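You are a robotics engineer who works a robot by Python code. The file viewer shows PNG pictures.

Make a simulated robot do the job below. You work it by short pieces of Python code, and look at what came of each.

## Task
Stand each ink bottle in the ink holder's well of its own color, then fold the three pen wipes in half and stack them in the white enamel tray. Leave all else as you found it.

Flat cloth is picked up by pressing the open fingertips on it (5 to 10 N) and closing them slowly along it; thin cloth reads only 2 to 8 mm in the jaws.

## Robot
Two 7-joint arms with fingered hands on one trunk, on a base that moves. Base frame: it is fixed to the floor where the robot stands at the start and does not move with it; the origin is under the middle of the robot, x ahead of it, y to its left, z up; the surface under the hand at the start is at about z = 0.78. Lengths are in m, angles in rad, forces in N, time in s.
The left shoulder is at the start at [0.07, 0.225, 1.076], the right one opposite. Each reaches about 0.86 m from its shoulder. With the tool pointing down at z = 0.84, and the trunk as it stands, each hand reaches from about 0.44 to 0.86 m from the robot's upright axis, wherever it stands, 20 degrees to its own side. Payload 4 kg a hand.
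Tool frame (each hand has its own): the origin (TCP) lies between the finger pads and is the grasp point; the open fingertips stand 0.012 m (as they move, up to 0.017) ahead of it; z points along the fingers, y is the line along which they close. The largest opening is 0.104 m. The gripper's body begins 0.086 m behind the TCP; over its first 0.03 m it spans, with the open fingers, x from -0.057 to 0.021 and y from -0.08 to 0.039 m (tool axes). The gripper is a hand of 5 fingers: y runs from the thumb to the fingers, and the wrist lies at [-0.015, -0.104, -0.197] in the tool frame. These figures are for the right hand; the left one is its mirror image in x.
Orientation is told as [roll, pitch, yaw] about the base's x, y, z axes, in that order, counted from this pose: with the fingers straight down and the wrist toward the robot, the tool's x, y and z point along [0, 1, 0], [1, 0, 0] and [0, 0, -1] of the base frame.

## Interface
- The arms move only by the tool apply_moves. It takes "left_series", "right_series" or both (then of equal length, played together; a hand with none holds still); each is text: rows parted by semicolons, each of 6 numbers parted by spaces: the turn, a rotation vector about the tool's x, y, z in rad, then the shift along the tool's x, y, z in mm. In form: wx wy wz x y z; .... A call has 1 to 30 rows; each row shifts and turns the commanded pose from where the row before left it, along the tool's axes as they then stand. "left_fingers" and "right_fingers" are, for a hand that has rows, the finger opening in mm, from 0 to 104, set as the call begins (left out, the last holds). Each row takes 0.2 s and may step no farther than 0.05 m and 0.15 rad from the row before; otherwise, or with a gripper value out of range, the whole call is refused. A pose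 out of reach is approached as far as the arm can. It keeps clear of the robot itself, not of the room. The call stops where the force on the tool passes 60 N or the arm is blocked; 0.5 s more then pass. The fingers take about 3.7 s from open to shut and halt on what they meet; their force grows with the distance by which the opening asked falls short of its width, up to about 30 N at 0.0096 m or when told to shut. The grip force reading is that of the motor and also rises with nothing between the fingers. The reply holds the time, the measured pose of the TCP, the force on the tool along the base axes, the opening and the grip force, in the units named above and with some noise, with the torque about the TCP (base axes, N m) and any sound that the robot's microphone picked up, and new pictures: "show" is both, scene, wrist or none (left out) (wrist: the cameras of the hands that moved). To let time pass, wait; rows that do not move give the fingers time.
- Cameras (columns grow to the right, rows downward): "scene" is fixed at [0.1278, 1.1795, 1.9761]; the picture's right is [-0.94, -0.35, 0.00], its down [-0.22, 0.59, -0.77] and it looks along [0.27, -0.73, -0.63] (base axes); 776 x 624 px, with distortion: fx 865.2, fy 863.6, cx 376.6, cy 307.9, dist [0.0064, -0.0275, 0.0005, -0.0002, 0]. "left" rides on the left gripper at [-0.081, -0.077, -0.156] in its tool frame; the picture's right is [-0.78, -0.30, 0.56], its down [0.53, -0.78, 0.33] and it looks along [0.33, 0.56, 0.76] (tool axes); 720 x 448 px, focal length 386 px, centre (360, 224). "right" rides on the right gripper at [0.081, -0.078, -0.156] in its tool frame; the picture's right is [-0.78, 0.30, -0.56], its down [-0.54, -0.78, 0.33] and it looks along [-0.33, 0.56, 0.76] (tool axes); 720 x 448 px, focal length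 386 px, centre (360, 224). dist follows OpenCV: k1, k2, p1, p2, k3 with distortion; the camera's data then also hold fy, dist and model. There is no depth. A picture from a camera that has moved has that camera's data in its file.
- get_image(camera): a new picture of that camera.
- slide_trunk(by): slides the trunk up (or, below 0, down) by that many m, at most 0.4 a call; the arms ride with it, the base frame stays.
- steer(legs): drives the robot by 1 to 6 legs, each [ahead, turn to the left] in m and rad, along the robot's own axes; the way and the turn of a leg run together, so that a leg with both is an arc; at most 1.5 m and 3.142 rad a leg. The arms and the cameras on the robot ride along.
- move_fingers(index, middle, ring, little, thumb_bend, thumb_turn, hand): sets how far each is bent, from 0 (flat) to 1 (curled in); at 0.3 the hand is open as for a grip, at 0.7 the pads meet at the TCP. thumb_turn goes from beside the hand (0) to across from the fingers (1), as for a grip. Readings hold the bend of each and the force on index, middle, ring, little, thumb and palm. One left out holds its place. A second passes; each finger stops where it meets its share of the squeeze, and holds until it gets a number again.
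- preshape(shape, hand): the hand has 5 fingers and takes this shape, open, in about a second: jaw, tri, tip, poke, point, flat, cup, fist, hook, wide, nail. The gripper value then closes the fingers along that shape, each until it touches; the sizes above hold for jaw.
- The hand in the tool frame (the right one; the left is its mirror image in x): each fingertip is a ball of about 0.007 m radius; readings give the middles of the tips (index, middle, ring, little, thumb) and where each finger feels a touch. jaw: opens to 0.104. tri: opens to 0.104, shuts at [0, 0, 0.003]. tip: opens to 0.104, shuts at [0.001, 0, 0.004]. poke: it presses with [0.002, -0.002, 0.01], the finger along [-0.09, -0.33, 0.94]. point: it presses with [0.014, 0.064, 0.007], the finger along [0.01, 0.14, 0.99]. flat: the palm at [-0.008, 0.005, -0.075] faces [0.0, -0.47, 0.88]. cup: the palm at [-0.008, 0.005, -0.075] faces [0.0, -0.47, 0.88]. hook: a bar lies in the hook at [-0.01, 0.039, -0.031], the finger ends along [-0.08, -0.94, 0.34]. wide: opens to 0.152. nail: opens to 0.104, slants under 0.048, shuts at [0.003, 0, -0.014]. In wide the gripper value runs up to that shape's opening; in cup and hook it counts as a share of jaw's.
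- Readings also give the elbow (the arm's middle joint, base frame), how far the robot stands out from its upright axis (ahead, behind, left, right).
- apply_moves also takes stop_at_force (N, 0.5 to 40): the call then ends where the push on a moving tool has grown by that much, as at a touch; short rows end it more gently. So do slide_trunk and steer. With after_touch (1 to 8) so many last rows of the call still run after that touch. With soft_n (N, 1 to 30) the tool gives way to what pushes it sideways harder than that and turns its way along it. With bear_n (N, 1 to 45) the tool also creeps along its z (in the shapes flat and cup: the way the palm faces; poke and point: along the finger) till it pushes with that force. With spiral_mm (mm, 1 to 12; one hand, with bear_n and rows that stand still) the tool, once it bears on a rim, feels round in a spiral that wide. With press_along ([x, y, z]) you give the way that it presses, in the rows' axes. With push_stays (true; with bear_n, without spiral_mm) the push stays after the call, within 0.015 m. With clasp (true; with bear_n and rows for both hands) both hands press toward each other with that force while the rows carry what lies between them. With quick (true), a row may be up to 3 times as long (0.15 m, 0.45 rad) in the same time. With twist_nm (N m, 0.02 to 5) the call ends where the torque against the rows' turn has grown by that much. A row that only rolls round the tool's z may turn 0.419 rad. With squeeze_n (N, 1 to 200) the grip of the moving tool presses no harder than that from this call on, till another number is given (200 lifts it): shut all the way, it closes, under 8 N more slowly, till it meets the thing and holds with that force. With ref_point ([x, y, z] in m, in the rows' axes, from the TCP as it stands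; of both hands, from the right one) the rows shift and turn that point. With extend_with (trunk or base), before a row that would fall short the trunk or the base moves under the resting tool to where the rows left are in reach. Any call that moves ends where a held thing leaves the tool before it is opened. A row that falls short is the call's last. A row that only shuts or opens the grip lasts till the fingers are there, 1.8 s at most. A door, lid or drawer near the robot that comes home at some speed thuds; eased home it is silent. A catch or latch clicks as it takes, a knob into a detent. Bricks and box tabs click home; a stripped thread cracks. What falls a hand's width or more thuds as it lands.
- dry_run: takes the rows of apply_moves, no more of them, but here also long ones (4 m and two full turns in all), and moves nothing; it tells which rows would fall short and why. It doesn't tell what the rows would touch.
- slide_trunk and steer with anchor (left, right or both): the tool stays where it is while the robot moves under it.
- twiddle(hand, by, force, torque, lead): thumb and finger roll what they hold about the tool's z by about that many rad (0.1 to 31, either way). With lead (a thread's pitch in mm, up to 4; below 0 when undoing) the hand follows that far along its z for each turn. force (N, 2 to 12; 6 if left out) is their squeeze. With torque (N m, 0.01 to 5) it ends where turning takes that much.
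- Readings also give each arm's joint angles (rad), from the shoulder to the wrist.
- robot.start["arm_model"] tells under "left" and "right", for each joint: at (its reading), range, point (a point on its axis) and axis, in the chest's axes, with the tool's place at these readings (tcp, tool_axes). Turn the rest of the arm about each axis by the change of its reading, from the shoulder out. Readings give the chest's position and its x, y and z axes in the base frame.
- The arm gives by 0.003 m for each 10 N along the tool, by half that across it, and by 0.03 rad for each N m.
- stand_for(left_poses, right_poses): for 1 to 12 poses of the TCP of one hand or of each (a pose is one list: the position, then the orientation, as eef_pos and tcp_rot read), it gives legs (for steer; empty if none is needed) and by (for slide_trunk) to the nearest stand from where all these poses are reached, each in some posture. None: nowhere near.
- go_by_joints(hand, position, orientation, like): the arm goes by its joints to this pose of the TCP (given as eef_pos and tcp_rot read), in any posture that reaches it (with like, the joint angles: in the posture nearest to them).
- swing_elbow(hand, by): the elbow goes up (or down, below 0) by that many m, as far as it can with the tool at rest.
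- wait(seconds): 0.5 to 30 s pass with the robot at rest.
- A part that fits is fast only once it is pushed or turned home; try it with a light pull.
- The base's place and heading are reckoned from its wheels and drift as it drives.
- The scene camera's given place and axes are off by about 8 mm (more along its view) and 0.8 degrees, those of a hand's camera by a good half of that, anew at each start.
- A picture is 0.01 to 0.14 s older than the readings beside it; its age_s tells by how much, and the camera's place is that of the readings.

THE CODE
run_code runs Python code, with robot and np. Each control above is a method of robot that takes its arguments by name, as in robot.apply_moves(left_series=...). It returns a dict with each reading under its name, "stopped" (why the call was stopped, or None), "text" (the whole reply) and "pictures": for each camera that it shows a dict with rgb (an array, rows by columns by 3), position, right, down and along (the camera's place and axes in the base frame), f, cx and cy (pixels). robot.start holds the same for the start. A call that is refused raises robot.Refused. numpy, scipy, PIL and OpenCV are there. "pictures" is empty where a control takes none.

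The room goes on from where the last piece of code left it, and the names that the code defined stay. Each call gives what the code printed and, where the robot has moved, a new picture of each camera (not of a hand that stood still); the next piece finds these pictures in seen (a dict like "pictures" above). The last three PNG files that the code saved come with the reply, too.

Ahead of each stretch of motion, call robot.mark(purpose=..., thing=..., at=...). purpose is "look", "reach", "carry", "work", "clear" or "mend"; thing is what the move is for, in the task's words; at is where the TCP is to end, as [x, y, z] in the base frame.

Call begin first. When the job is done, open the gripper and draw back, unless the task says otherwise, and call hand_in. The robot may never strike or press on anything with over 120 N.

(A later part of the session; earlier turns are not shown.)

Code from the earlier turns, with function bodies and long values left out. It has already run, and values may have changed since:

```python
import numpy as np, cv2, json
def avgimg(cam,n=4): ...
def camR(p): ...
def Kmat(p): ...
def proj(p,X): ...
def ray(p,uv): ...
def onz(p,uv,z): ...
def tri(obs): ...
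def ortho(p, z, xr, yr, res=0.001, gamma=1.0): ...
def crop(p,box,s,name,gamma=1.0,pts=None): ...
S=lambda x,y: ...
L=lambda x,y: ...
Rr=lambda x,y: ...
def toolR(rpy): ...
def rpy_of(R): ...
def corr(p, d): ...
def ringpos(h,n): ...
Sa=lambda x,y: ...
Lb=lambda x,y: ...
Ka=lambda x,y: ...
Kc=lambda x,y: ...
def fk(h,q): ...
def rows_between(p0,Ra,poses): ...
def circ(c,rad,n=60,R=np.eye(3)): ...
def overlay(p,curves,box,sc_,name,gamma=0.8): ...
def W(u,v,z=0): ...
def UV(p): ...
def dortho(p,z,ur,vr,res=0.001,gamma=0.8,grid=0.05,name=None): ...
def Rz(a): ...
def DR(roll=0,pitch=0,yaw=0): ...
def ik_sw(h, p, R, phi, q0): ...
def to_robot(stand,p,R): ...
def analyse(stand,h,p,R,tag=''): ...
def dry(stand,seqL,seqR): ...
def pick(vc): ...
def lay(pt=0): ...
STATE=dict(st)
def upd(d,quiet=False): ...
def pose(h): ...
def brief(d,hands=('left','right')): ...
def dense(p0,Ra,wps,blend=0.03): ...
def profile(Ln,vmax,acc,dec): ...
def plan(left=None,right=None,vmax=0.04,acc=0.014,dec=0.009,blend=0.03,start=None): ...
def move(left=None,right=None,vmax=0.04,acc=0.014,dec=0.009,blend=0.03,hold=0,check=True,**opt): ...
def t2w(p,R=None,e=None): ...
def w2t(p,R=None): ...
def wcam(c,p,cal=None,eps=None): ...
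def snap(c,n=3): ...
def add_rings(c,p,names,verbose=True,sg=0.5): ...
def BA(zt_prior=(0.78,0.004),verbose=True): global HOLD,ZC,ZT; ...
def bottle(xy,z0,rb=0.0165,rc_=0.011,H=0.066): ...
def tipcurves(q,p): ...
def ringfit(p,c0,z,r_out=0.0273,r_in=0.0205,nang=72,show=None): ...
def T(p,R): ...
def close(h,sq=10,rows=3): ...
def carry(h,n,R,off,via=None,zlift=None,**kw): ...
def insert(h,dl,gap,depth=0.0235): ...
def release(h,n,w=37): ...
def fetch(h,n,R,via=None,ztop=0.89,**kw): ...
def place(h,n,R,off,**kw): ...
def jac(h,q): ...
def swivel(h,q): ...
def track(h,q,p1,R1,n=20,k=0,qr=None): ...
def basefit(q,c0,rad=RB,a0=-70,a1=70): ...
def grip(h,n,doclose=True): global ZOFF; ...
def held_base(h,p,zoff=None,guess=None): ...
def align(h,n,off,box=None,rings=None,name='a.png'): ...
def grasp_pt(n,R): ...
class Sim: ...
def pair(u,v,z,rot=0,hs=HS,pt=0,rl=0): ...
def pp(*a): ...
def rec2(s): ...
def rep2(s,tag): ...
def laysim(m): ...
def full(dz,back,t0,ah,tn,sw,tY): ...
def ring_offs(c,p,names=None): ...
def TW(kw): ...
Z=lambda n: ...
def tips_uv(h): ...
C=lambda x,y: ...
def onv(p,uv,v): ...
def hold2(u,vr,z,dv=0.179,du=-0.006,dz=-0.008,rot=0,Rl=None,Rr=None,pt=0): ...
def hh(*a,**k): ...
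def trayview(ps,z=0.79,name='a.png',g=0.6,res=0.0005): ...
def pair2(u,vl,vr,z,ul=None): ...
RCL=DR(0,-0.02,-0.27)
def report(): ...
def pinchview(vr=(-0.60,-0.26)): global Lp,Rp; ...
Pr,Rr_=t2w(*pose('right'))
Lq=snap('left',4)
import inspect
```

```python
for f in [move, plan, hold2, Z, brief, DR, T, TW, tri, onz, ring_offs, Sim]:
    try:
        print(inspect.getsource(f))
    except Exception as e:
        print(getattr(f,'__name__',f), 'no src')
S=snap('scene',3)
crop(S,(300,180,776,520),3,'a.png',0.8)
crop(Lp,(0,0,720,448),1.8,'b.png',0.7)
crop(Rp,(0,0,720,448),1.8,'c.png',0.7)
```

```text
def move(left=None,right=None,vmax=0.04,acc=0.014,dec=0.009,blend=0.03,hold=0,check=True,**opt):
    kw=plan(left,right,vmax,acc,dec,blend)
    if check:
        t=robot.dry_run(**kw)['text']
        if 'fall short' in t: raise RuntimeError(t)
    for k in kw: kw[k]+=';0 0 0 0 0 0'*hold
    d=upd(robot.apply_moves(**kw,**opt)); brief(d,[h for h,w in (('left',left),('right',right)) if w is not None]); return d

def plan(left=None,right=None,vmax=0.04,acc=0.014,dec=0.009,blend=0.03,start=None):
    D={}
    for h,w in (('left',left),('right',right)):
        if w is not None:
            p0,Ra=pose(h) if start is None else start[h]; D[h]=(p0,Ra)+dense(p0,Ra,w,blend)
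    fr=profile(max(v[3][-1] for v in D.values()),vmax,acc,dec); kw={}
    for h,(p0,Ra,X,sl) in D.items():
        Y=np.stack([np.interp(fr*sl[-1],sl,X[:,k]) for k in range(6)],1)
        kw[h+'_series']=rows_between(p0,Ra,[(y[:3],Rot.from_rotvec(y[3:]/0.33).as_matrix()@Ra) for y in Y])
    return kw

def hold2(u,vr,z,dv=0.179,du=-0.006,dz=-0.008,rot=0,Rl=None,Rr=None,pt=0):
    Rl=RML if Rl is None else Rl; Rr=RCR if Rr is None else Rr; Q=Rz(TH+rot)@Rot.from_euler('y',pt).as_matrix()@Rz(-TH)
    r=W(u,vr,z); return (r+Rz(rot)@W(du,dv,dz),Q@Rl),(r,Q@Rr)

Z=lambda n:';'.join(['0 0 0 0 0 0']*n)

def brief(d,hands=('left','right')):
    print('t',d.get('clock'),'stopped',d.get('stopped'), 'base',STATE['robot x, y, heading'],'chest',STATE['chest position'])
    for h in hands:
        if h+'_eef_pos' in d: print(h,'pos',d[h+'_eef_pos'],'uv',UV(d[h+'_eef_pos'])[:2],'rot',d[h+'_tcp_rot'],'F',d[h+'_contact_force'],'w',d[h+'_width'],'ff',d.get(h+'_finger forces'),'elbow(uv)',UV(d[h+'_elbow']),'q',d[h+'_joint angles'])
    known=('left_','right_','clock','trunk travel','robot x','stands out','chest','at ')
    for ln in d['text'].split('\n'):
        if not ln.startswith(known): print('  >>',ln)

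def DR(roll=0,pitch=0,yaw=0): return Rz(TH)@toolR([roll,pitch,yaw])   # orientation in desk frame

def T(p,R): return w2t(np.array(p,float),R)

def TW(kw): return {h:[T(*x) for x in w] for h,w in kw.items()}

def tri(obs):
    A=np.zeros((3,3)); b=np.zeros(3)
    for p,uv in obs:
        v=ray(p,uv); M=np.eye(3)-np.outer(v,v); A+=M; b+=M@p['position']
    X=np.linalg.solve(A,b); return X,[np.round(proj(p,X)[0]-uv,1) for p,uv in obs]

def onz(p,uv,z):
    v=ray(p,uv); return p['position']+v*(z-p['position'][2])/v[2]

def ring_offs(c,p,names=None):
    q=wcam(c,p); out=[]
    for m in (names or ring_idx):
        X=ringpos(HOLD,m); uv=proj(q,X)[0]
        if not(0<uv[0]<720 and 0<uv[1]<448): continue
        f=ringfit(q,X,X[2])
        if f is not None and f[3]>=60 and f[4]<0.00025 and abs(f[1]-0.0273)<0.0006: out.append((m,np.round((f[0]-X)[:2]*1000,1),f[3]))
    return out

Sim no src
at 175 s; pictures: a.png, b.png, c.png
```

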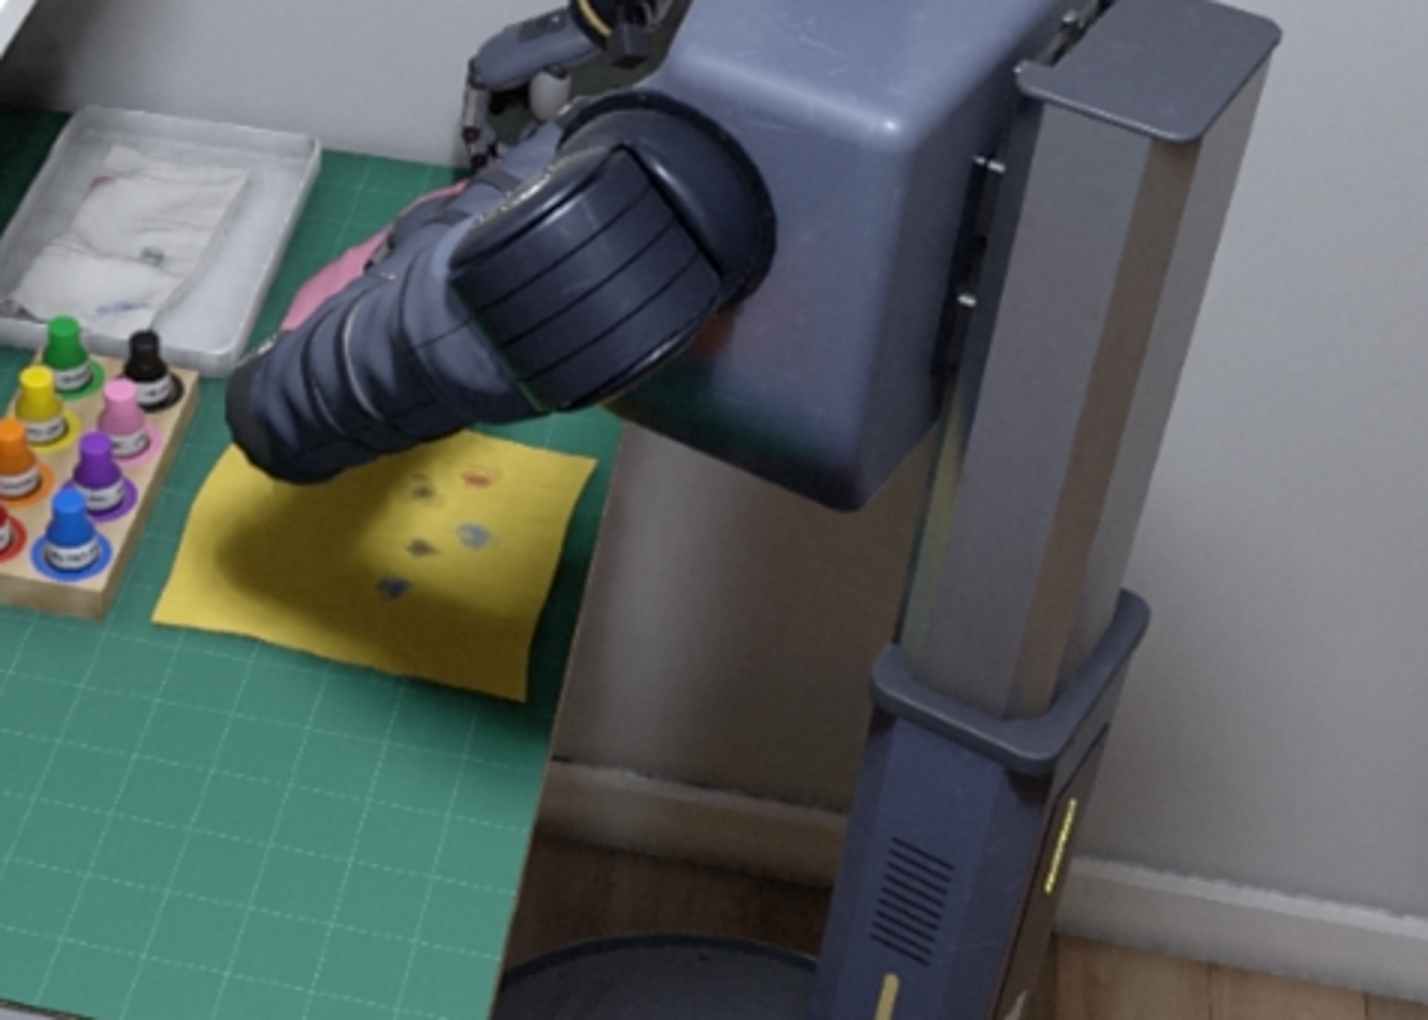

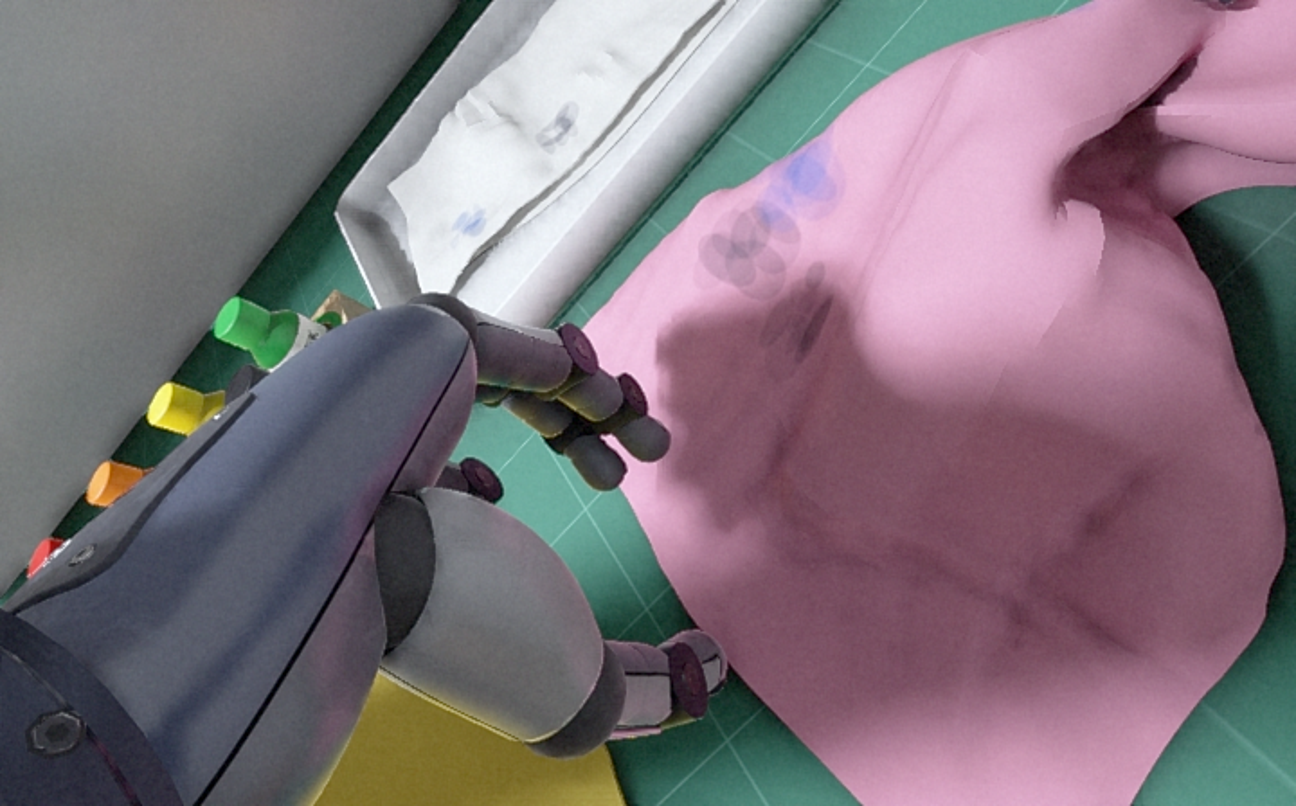

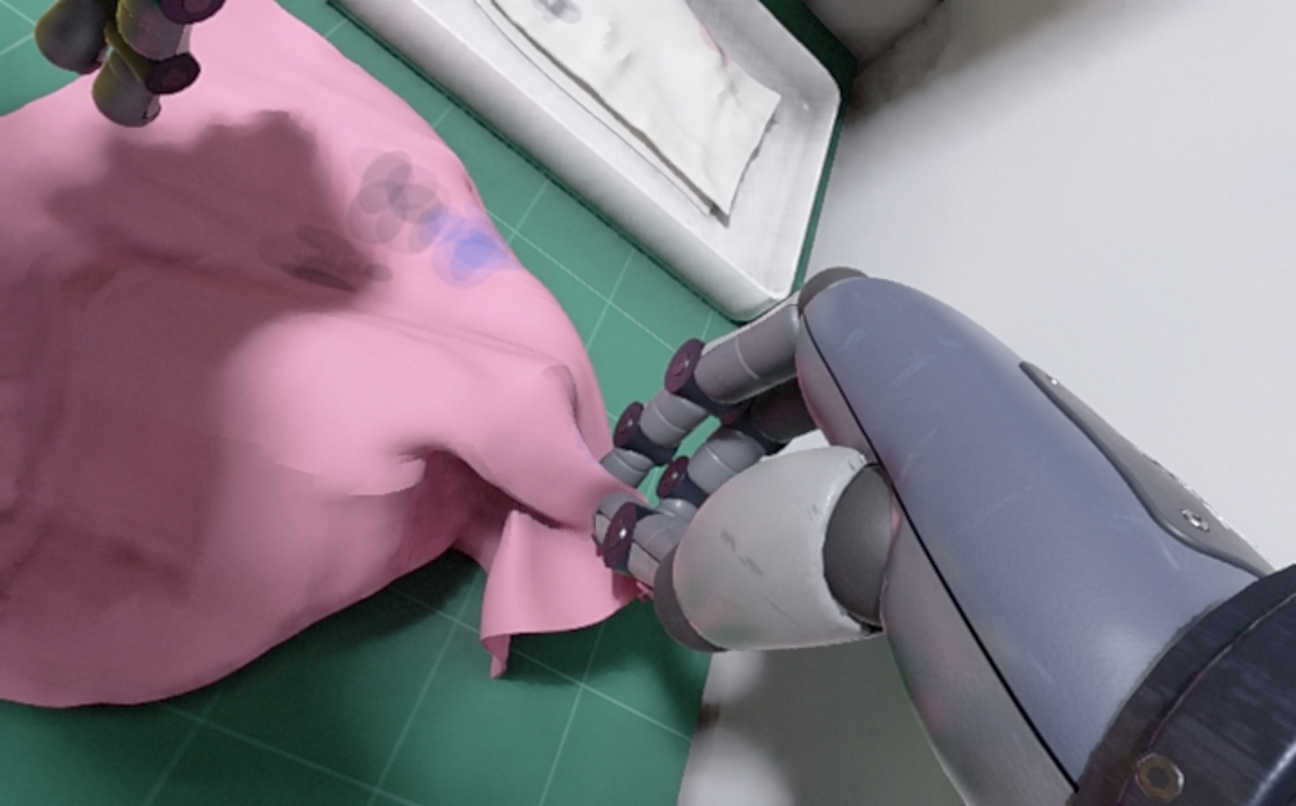

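```python
def camgap(pl,Rl,pr,Rr):
    return np.linalg.norm((pl+Rl@np.array([-0.081,-0.077,-0.156]))-(pr+Rr@np.array([0.081,-0.078,-0.156])))
pr,Rr=t2w(*pose('right'))
tgt=W(0.471,-0.352,0.797)
print('gap',camgap(tgt,RCL,pr,Rr))
Lp0,Rp0=Lp,Rp
robot.mark(purpose='reach',thing='pink pen wipe',at=list(map(float,T(W(0.471,-0.352,0.792),RCL)[0])))
d=move(left=[T(W(0.469,-0.350,0.815),RCL),T(tgt,RCL)],vmax=0.012,left_fingers=44)
d=upd(robot.apply_moves(left_series=Z(7),bear_n=6.5)); brief(d,['left'])
report(); pinchview()
```

```text
gap 0.05912345735486518
t 176.2 stopped None base [0.1694, -0.0222, -0.292] chest [0.1705, -0.0185, 1.2322]
left pos [0.5021, -0.3064, 0.7973] uv [ 0.4736 -0.3489] rot [0.002, -0.014, -0.183] F [-0.1, 0.6, 2.2] w 0.0437 ff [0.0, 0.1, 0.0, 0.1, 0.1, 0.1] elbow(uv) [ 0.4835 -0.0151  0.999 ] q [0.747, -0.218, -1.567, 1.389, 0.089, -1.677, 1.66]
  >> left joints allow a turn about the tool's z of: [1.745, 0.0]
t 177.7 stopped None base [0.1694, -0.0222, -0.292] chest [0.17, -0.0181, 1.2322]
left pos [0.5017, -0.3072, 0.7923] uv [ 0.4731 -0.3496] rot [-0.002, -0.011, -0.183] F [0.5, 1.8, 5.9] w 0.044 ff [0.1, 0.0, 0.1, 0.1, 0.0, 0.0] elbow(uv) [ 0.4815 -0.0149  0.998 ] q [0.74, -0.22, -1.569, 1.372, 0.086, -1.66, 1.658]
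  >> left joints allow a turn about the tool's z of: [1.571, 0.0]
left [[0.496, -0.3678, 0.7889], [0.5008, -0.3521, 0.7894], [0.4425, -0.3435, 0.789]] 0.1 [[-0.0078, 0.0285, 0.0037], [0.0086, 0.0289, 0.0032], [0.0013, -0.0296, 0.003]]
right [[0.4556, -0.5062, 0.8446], [0.4447, -0.5252, 0.846], [0.4426, -0.5109, 0.8478]] 21.7 [[0.0083, 0.0146, 0.0039], [-0.0106, 0.0036, 0.0024], [0.0037, 0.0016, 0.0005]]
at 178 s; pictures: scene, left, a.png, b.png, c.png
```

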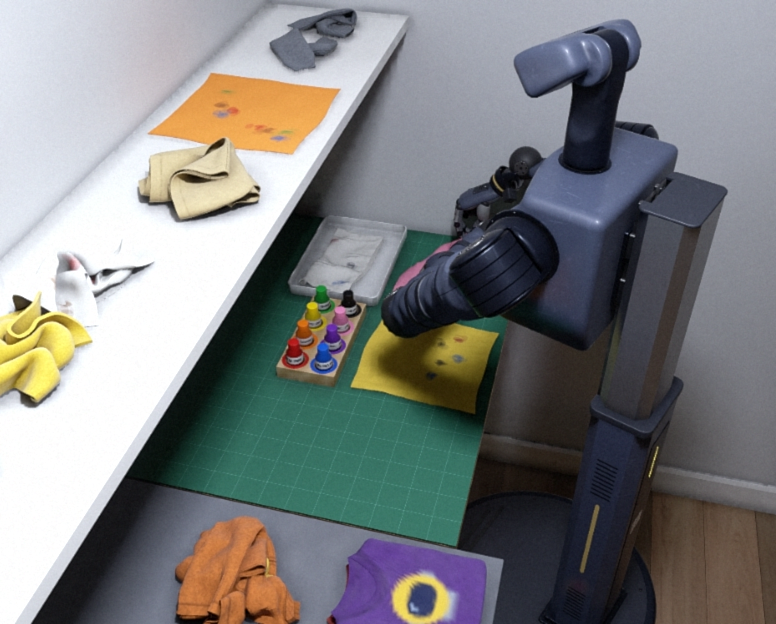

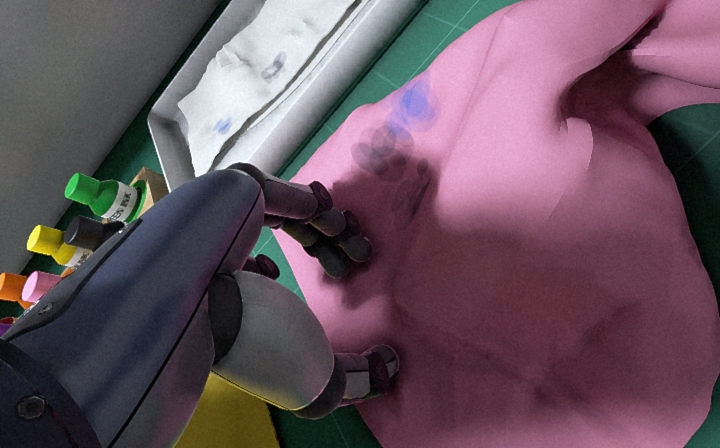

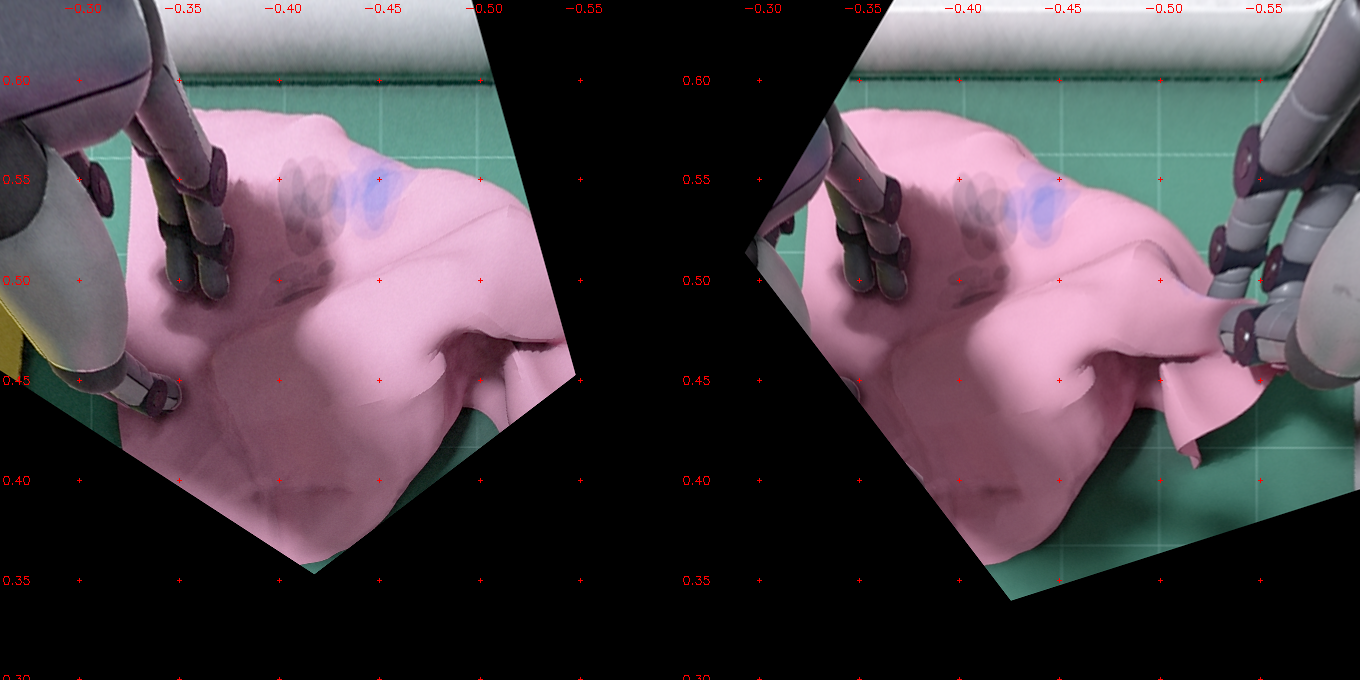

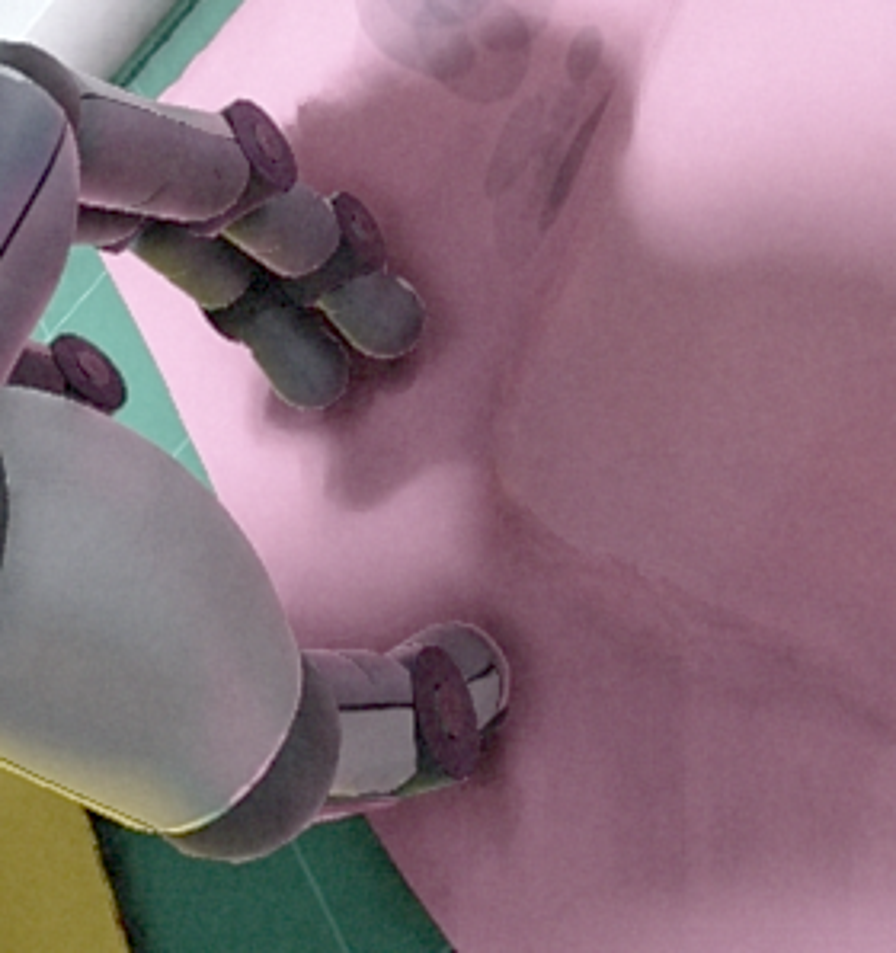

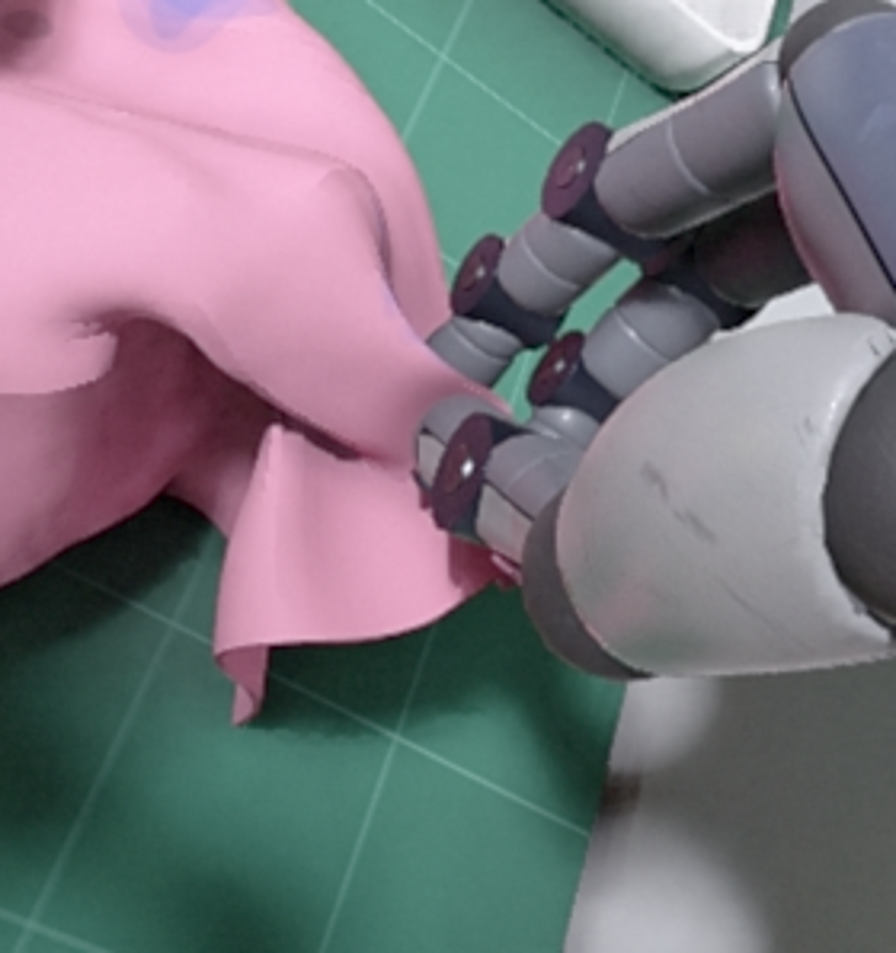

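```python
robot.mark(purpose='work',thing='pink pen wipe',at=list(map(float,T(W(0.452,-0.345,0.792),RCL)[0])))
Lp1,Rp1=Lp,Rp
d=upd(robot.apply_moves(left_series=';'.join(['0 0 0 0 -2.5 0']*4),left_fingers=24,bear_n=7)); brief(d,['left'])
report(); pinchview()
```

```text
t 179.0 stopped None base [0.1694, -0.0222, -0.292] chest [0.17, -0.0184, 1.2321]
left pos [0.4928, -0.3053, 0.7903] uv [ 0.4644 -0.347 ] rot [0.0, -0.021, -0.181] F [0.9, -0.9, 1.5] w 0.0221 ff [0.1, 0.0, 0.0, 0.0, 0.0, 0.0] elbow(uv) [ 0.4775 -0.0145  0.994 ] q [0.724, -0.223, -1.583, 1.386, 0.065, -1.677, 1.676]
  >> left joints allow a turn about the tool's z of: [1.745, 0.0]
left [[0.4714, -0.3604, 0.7883], [0.4754, -0.3439, 0.7893], [0.4549, -0.3484, 0.7907]] 10.0 [[-0.0075, 0.0118, 0.0022], [0.0094, 0.0113, 0.0012], [-0.0004, -0.0072, -0.0006]]
right [[0.4555, -0.5063, 0.8446], [0.4446, -0.5253, 0.846], [0.4425, -0.511, 0.8478]] 22.6 [[0.0083, 0.0146, 0.0039], [-0.0106, 0.0036, 0.0024], [0.0037, 0.0016, 0.0005]]
at 180 s; pictures: scene, left, a.png, b.png, c.png
```

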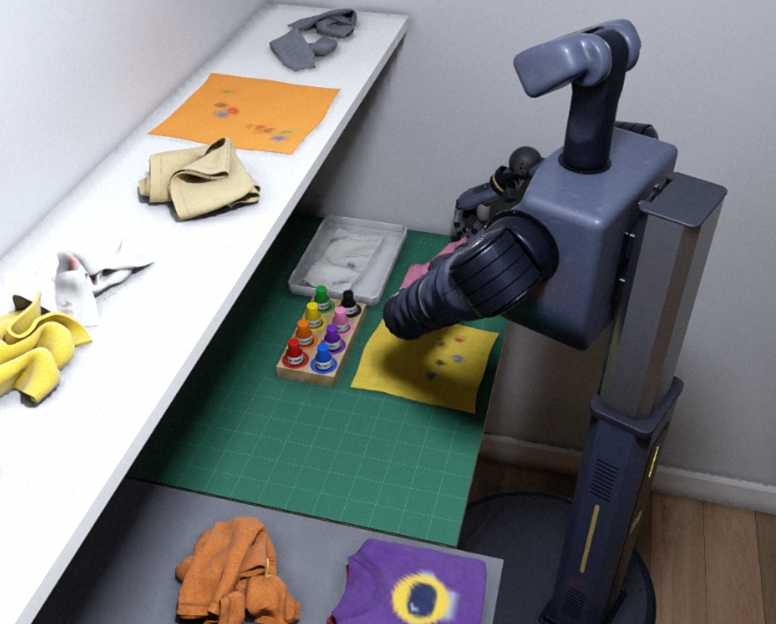

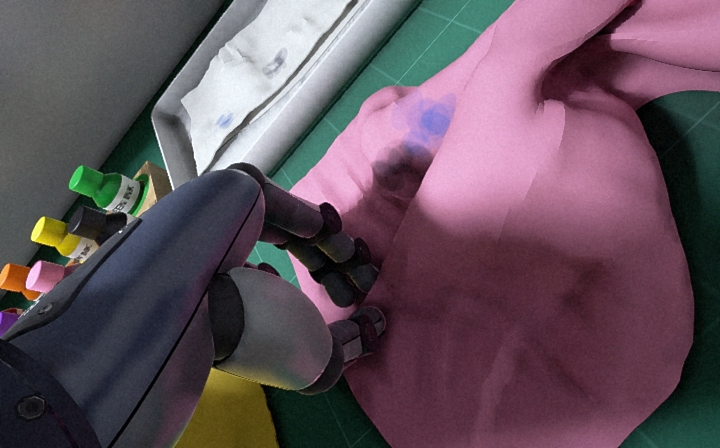

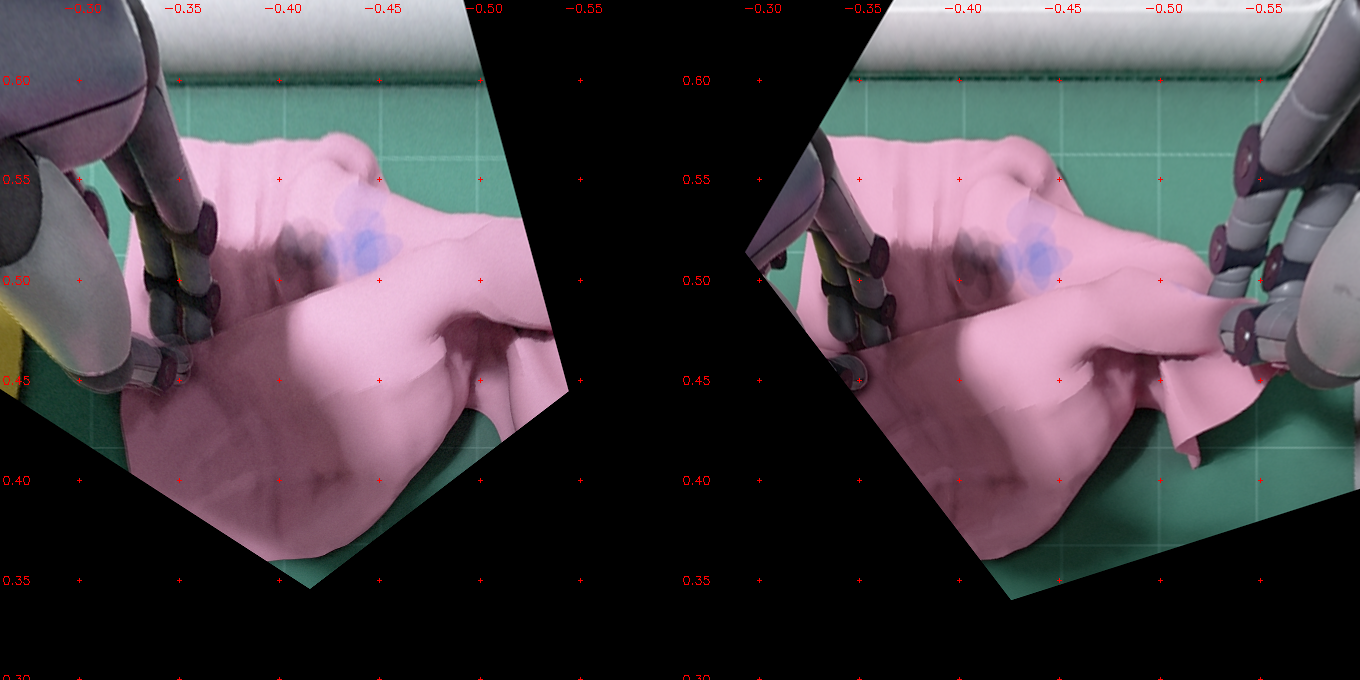

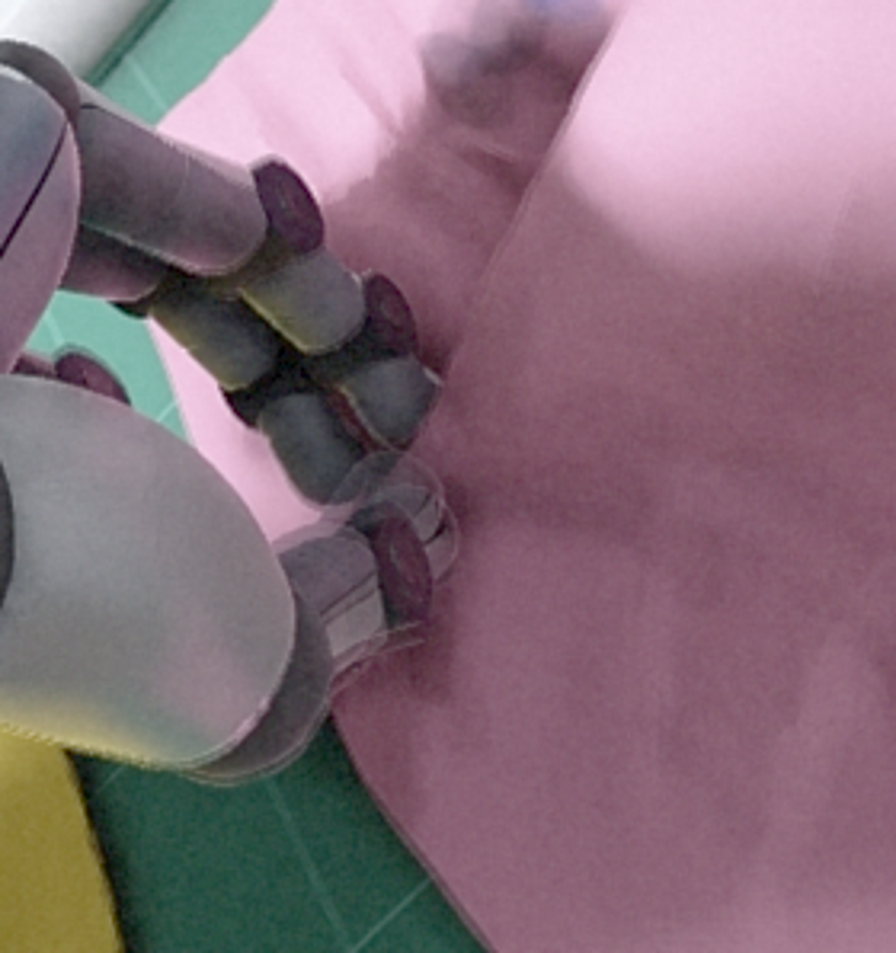

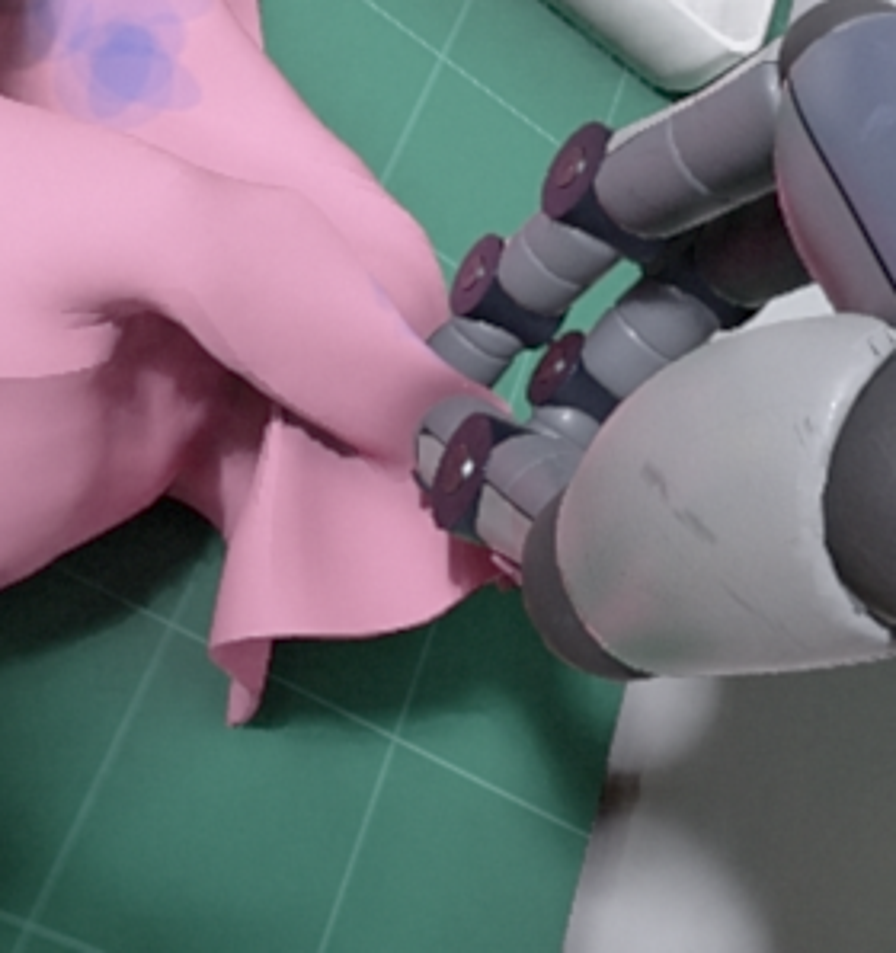

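```python
pinchview(); report()
print({k:v for k,v in STATE.items() if k.startswith('left')})
crop(Lp,(300,240,440,380),6.5,'b.png',0.45); crop(Rp,(0,0,200,180),5,'c.png',0.5)
```

```text
left [[0.4714, -0.3604, 0.7883], [0.4754, -0.3439, 0.7893], [0.4549, -0.3484, 0.7907]] 10.0 [[-0.0075, 0.0118, 0.0022], [0.0094, 0.0113, 0.0012], [-0.0004, -0.0072, -0.0006]]
right [[0.4555, -0.5063, 0.8446], [0.4446, -0.5253, 0.846], [0.4425, -0.511, 0.8478]] 22.6 [[0.0083, 0.0146, 0.0039], [-0.0106, 0.0036, 0.0024], [0.0037, 0.0016, 0.0005]]
{'left_eef_pos': [0.4928, -0.3053, 0.7903], 'left_tcp_rot': [0.0, -0.021, -0.181], 'left_contact_force': [0.9, -0.9, 1.5], 'left_moment': [0.02, -0.33, 0.12], 'left_width': 0.0221, 'left_gripper_force': 10.0, 'left_shape': 'tri', 'left_bend': [0.69, 0.7, 0.97, 0.98, 0.63, 1.0], 'left_finger forces': [0.1, 0.0, 0.0, 0.0, 0.0, 0.0], 'left_fingertips': [[-0.0075, 0.0118, 0.0022], [0.0094, 0.0113, 0.0012], [0.0257, -0.0063, -0.0583], [0.0359, -0.0075, -0.0645], [-0.0004, -0.0072, -0.0006]], 'left_joint angles': [0.724, -0.223, -1.583, 1.386, 0.065, -1.677, 1.676], 'left_elbow': [0.477, 0.027, 0.994], 'left_mean force': [0.28, 0.9, 3.04], "left joints allow a turn about the tool's z of": [1.745, 0.0], 'left_touch': [None, None, None, None, [-0.0029, -0.0167, 0.0116]]}
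at 180 s; pictures: a.png, b.png, c.png
```

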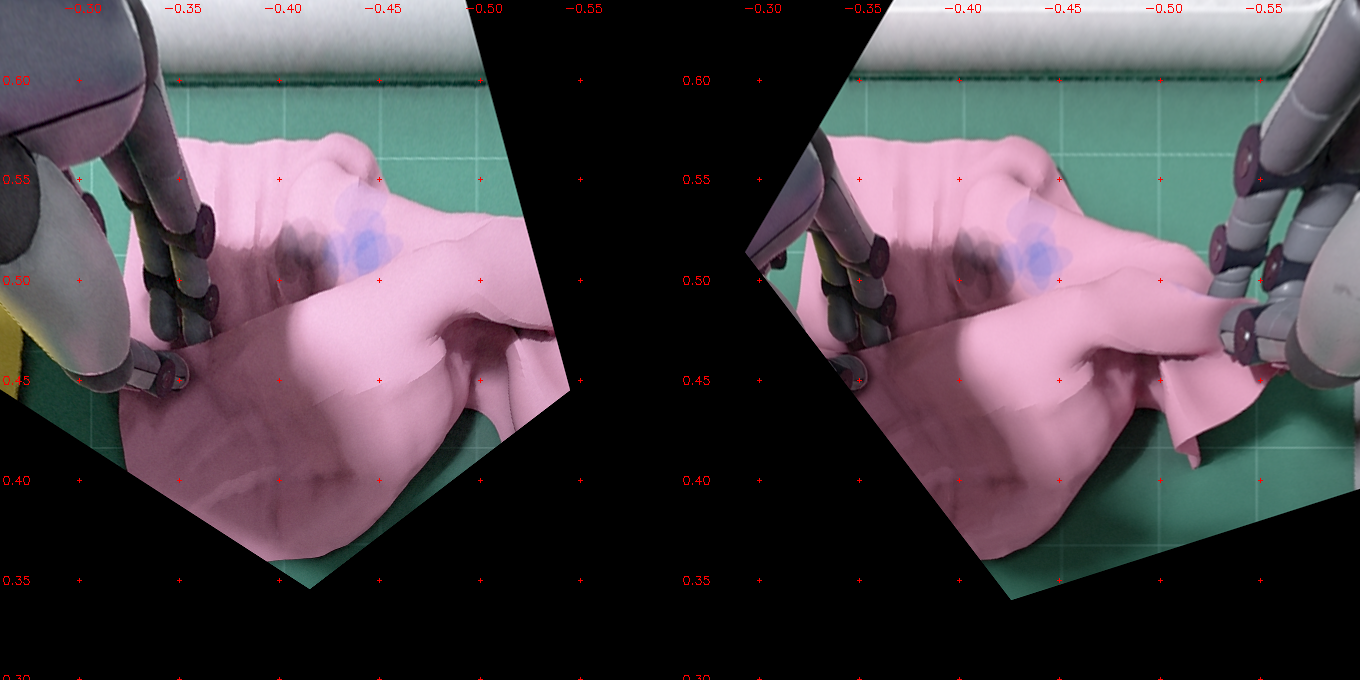

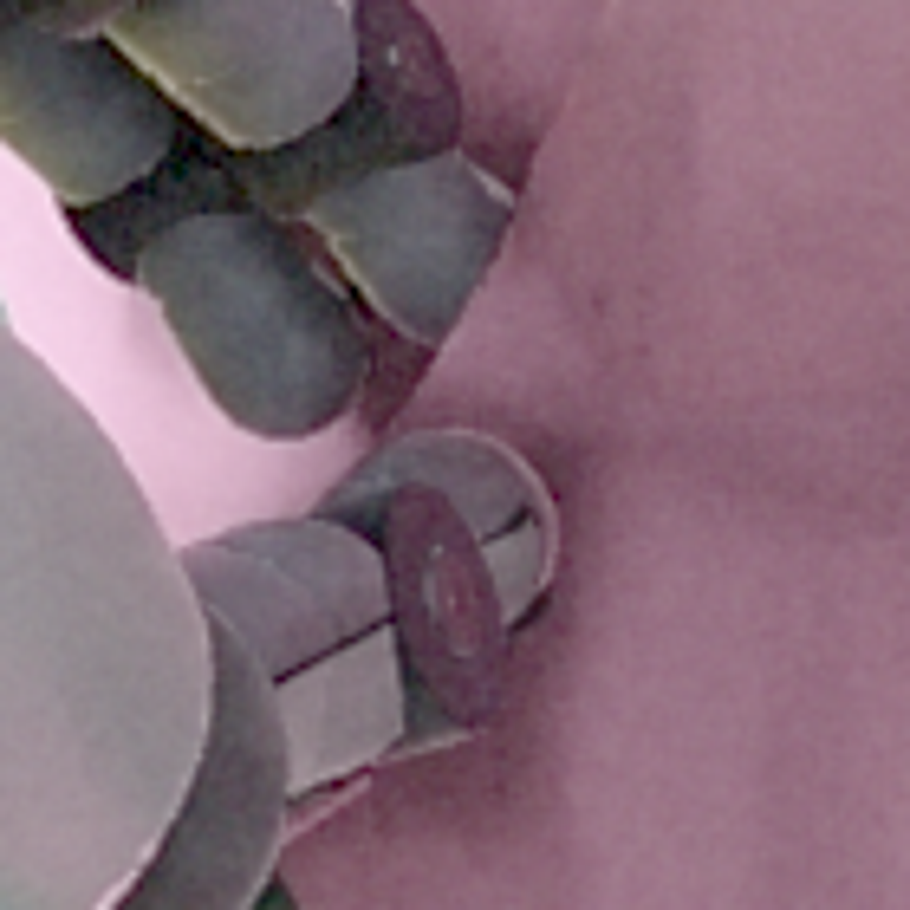

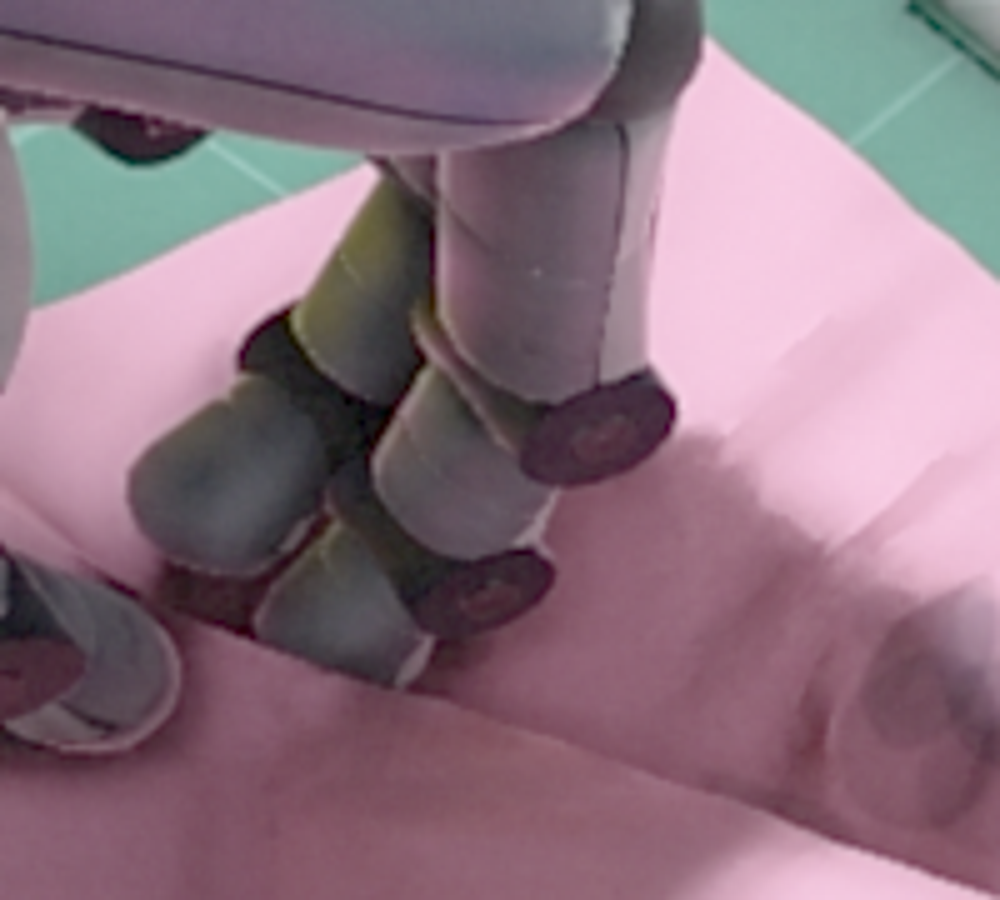

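```python
d=upd(robot.wait(seconds=0.5)); print({k:v for k,v in STATE.items() if k.startswith('left')}); report()
pinchview()
for c,p in(('left',Lp),('right',Rp)):
    q=wcam(c,p); P,R=t2w(*pose('left'))
    print(c,[np.round(proj(q,P+R@np.array(STATE['left_fingertips'][i]))[0],1) for i in(0,1,4)])
crop(Lp,(320,120,500,360),4.5,'b.png',0.45); crop(Rp,(0,60,320,220),4.5,'c.png',0.5)
```

```text
{'left_eef_pos': [0.4938, -0.3052, 0.7915], 'left_tcp_rot': [-0.002, -0.024, -0.181], 'left_contact_force': [-0.3, 1.3, 5.0], 'left_moment': [-0.02, -0.59, 0.13], 'left_width': 0.0122, 'left_gripper_force': 1.1, 'left_shape': 'tri', 'left_bend': [0.69, 0.68, 0.98, 0.99, 0.65, 1.0], 'left_finger forces': [0.0, 0.1, 0.0, 0.0, 0.1, 0.0], 'left_fingertips': [[-0.008, 0.009, 0.0035], [0.0085, 0.0101, 0.0035], [0.0256, -0.0061, -0.0588], [0.0361, -0.0078, -0.0648], [-0.0007, -0.0108, 0.0018]], 'left_joint angles': [0.726, -0.222, -1.585, 1.388, 0.061, -1.679, 1.677], 'left_elbow': [0.477, 0.027, 0.995], 'left_mean force': [-0.31, 0.03, 4.09], "left joints allow a turn about the tool's z of": [1.745, 0.0], 'left_touch': [None, None, None, None, [-0.0029, -0.0167, 0.0116]]}
left [[0.4696, -0.3601, 0.7882], [0.475, -0.3445, 0.7882], [0.4524, -0.3478, 0.7894]] 1.1 [[-0.008, 0.009, 0.0035], [0.0085, 0.0101, 0.0035], [-0.0007, -0.0108, 0.0018]]
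right [[0.4558, -0.5062, 0.8448], [0.4449, -0.5252, 0.8462], [0.4428, -0.5109, 0.848]] 21.9 [[0.0083, 0.0146, 0.0039], [-0.0106, 0.0036, 0.0024], [0.0037, 0.0016, 0.0005]]
left [array([368.4, 279.4]), array([343.1, 293.1]), array([367.3, 321.1])]
right [array([ 70. , 126.6]), array([ 46.4, 100.7]), array([ 17.4, 131.4])]
at 180 s; pictures: scene, a.png, b.png, c.png
```

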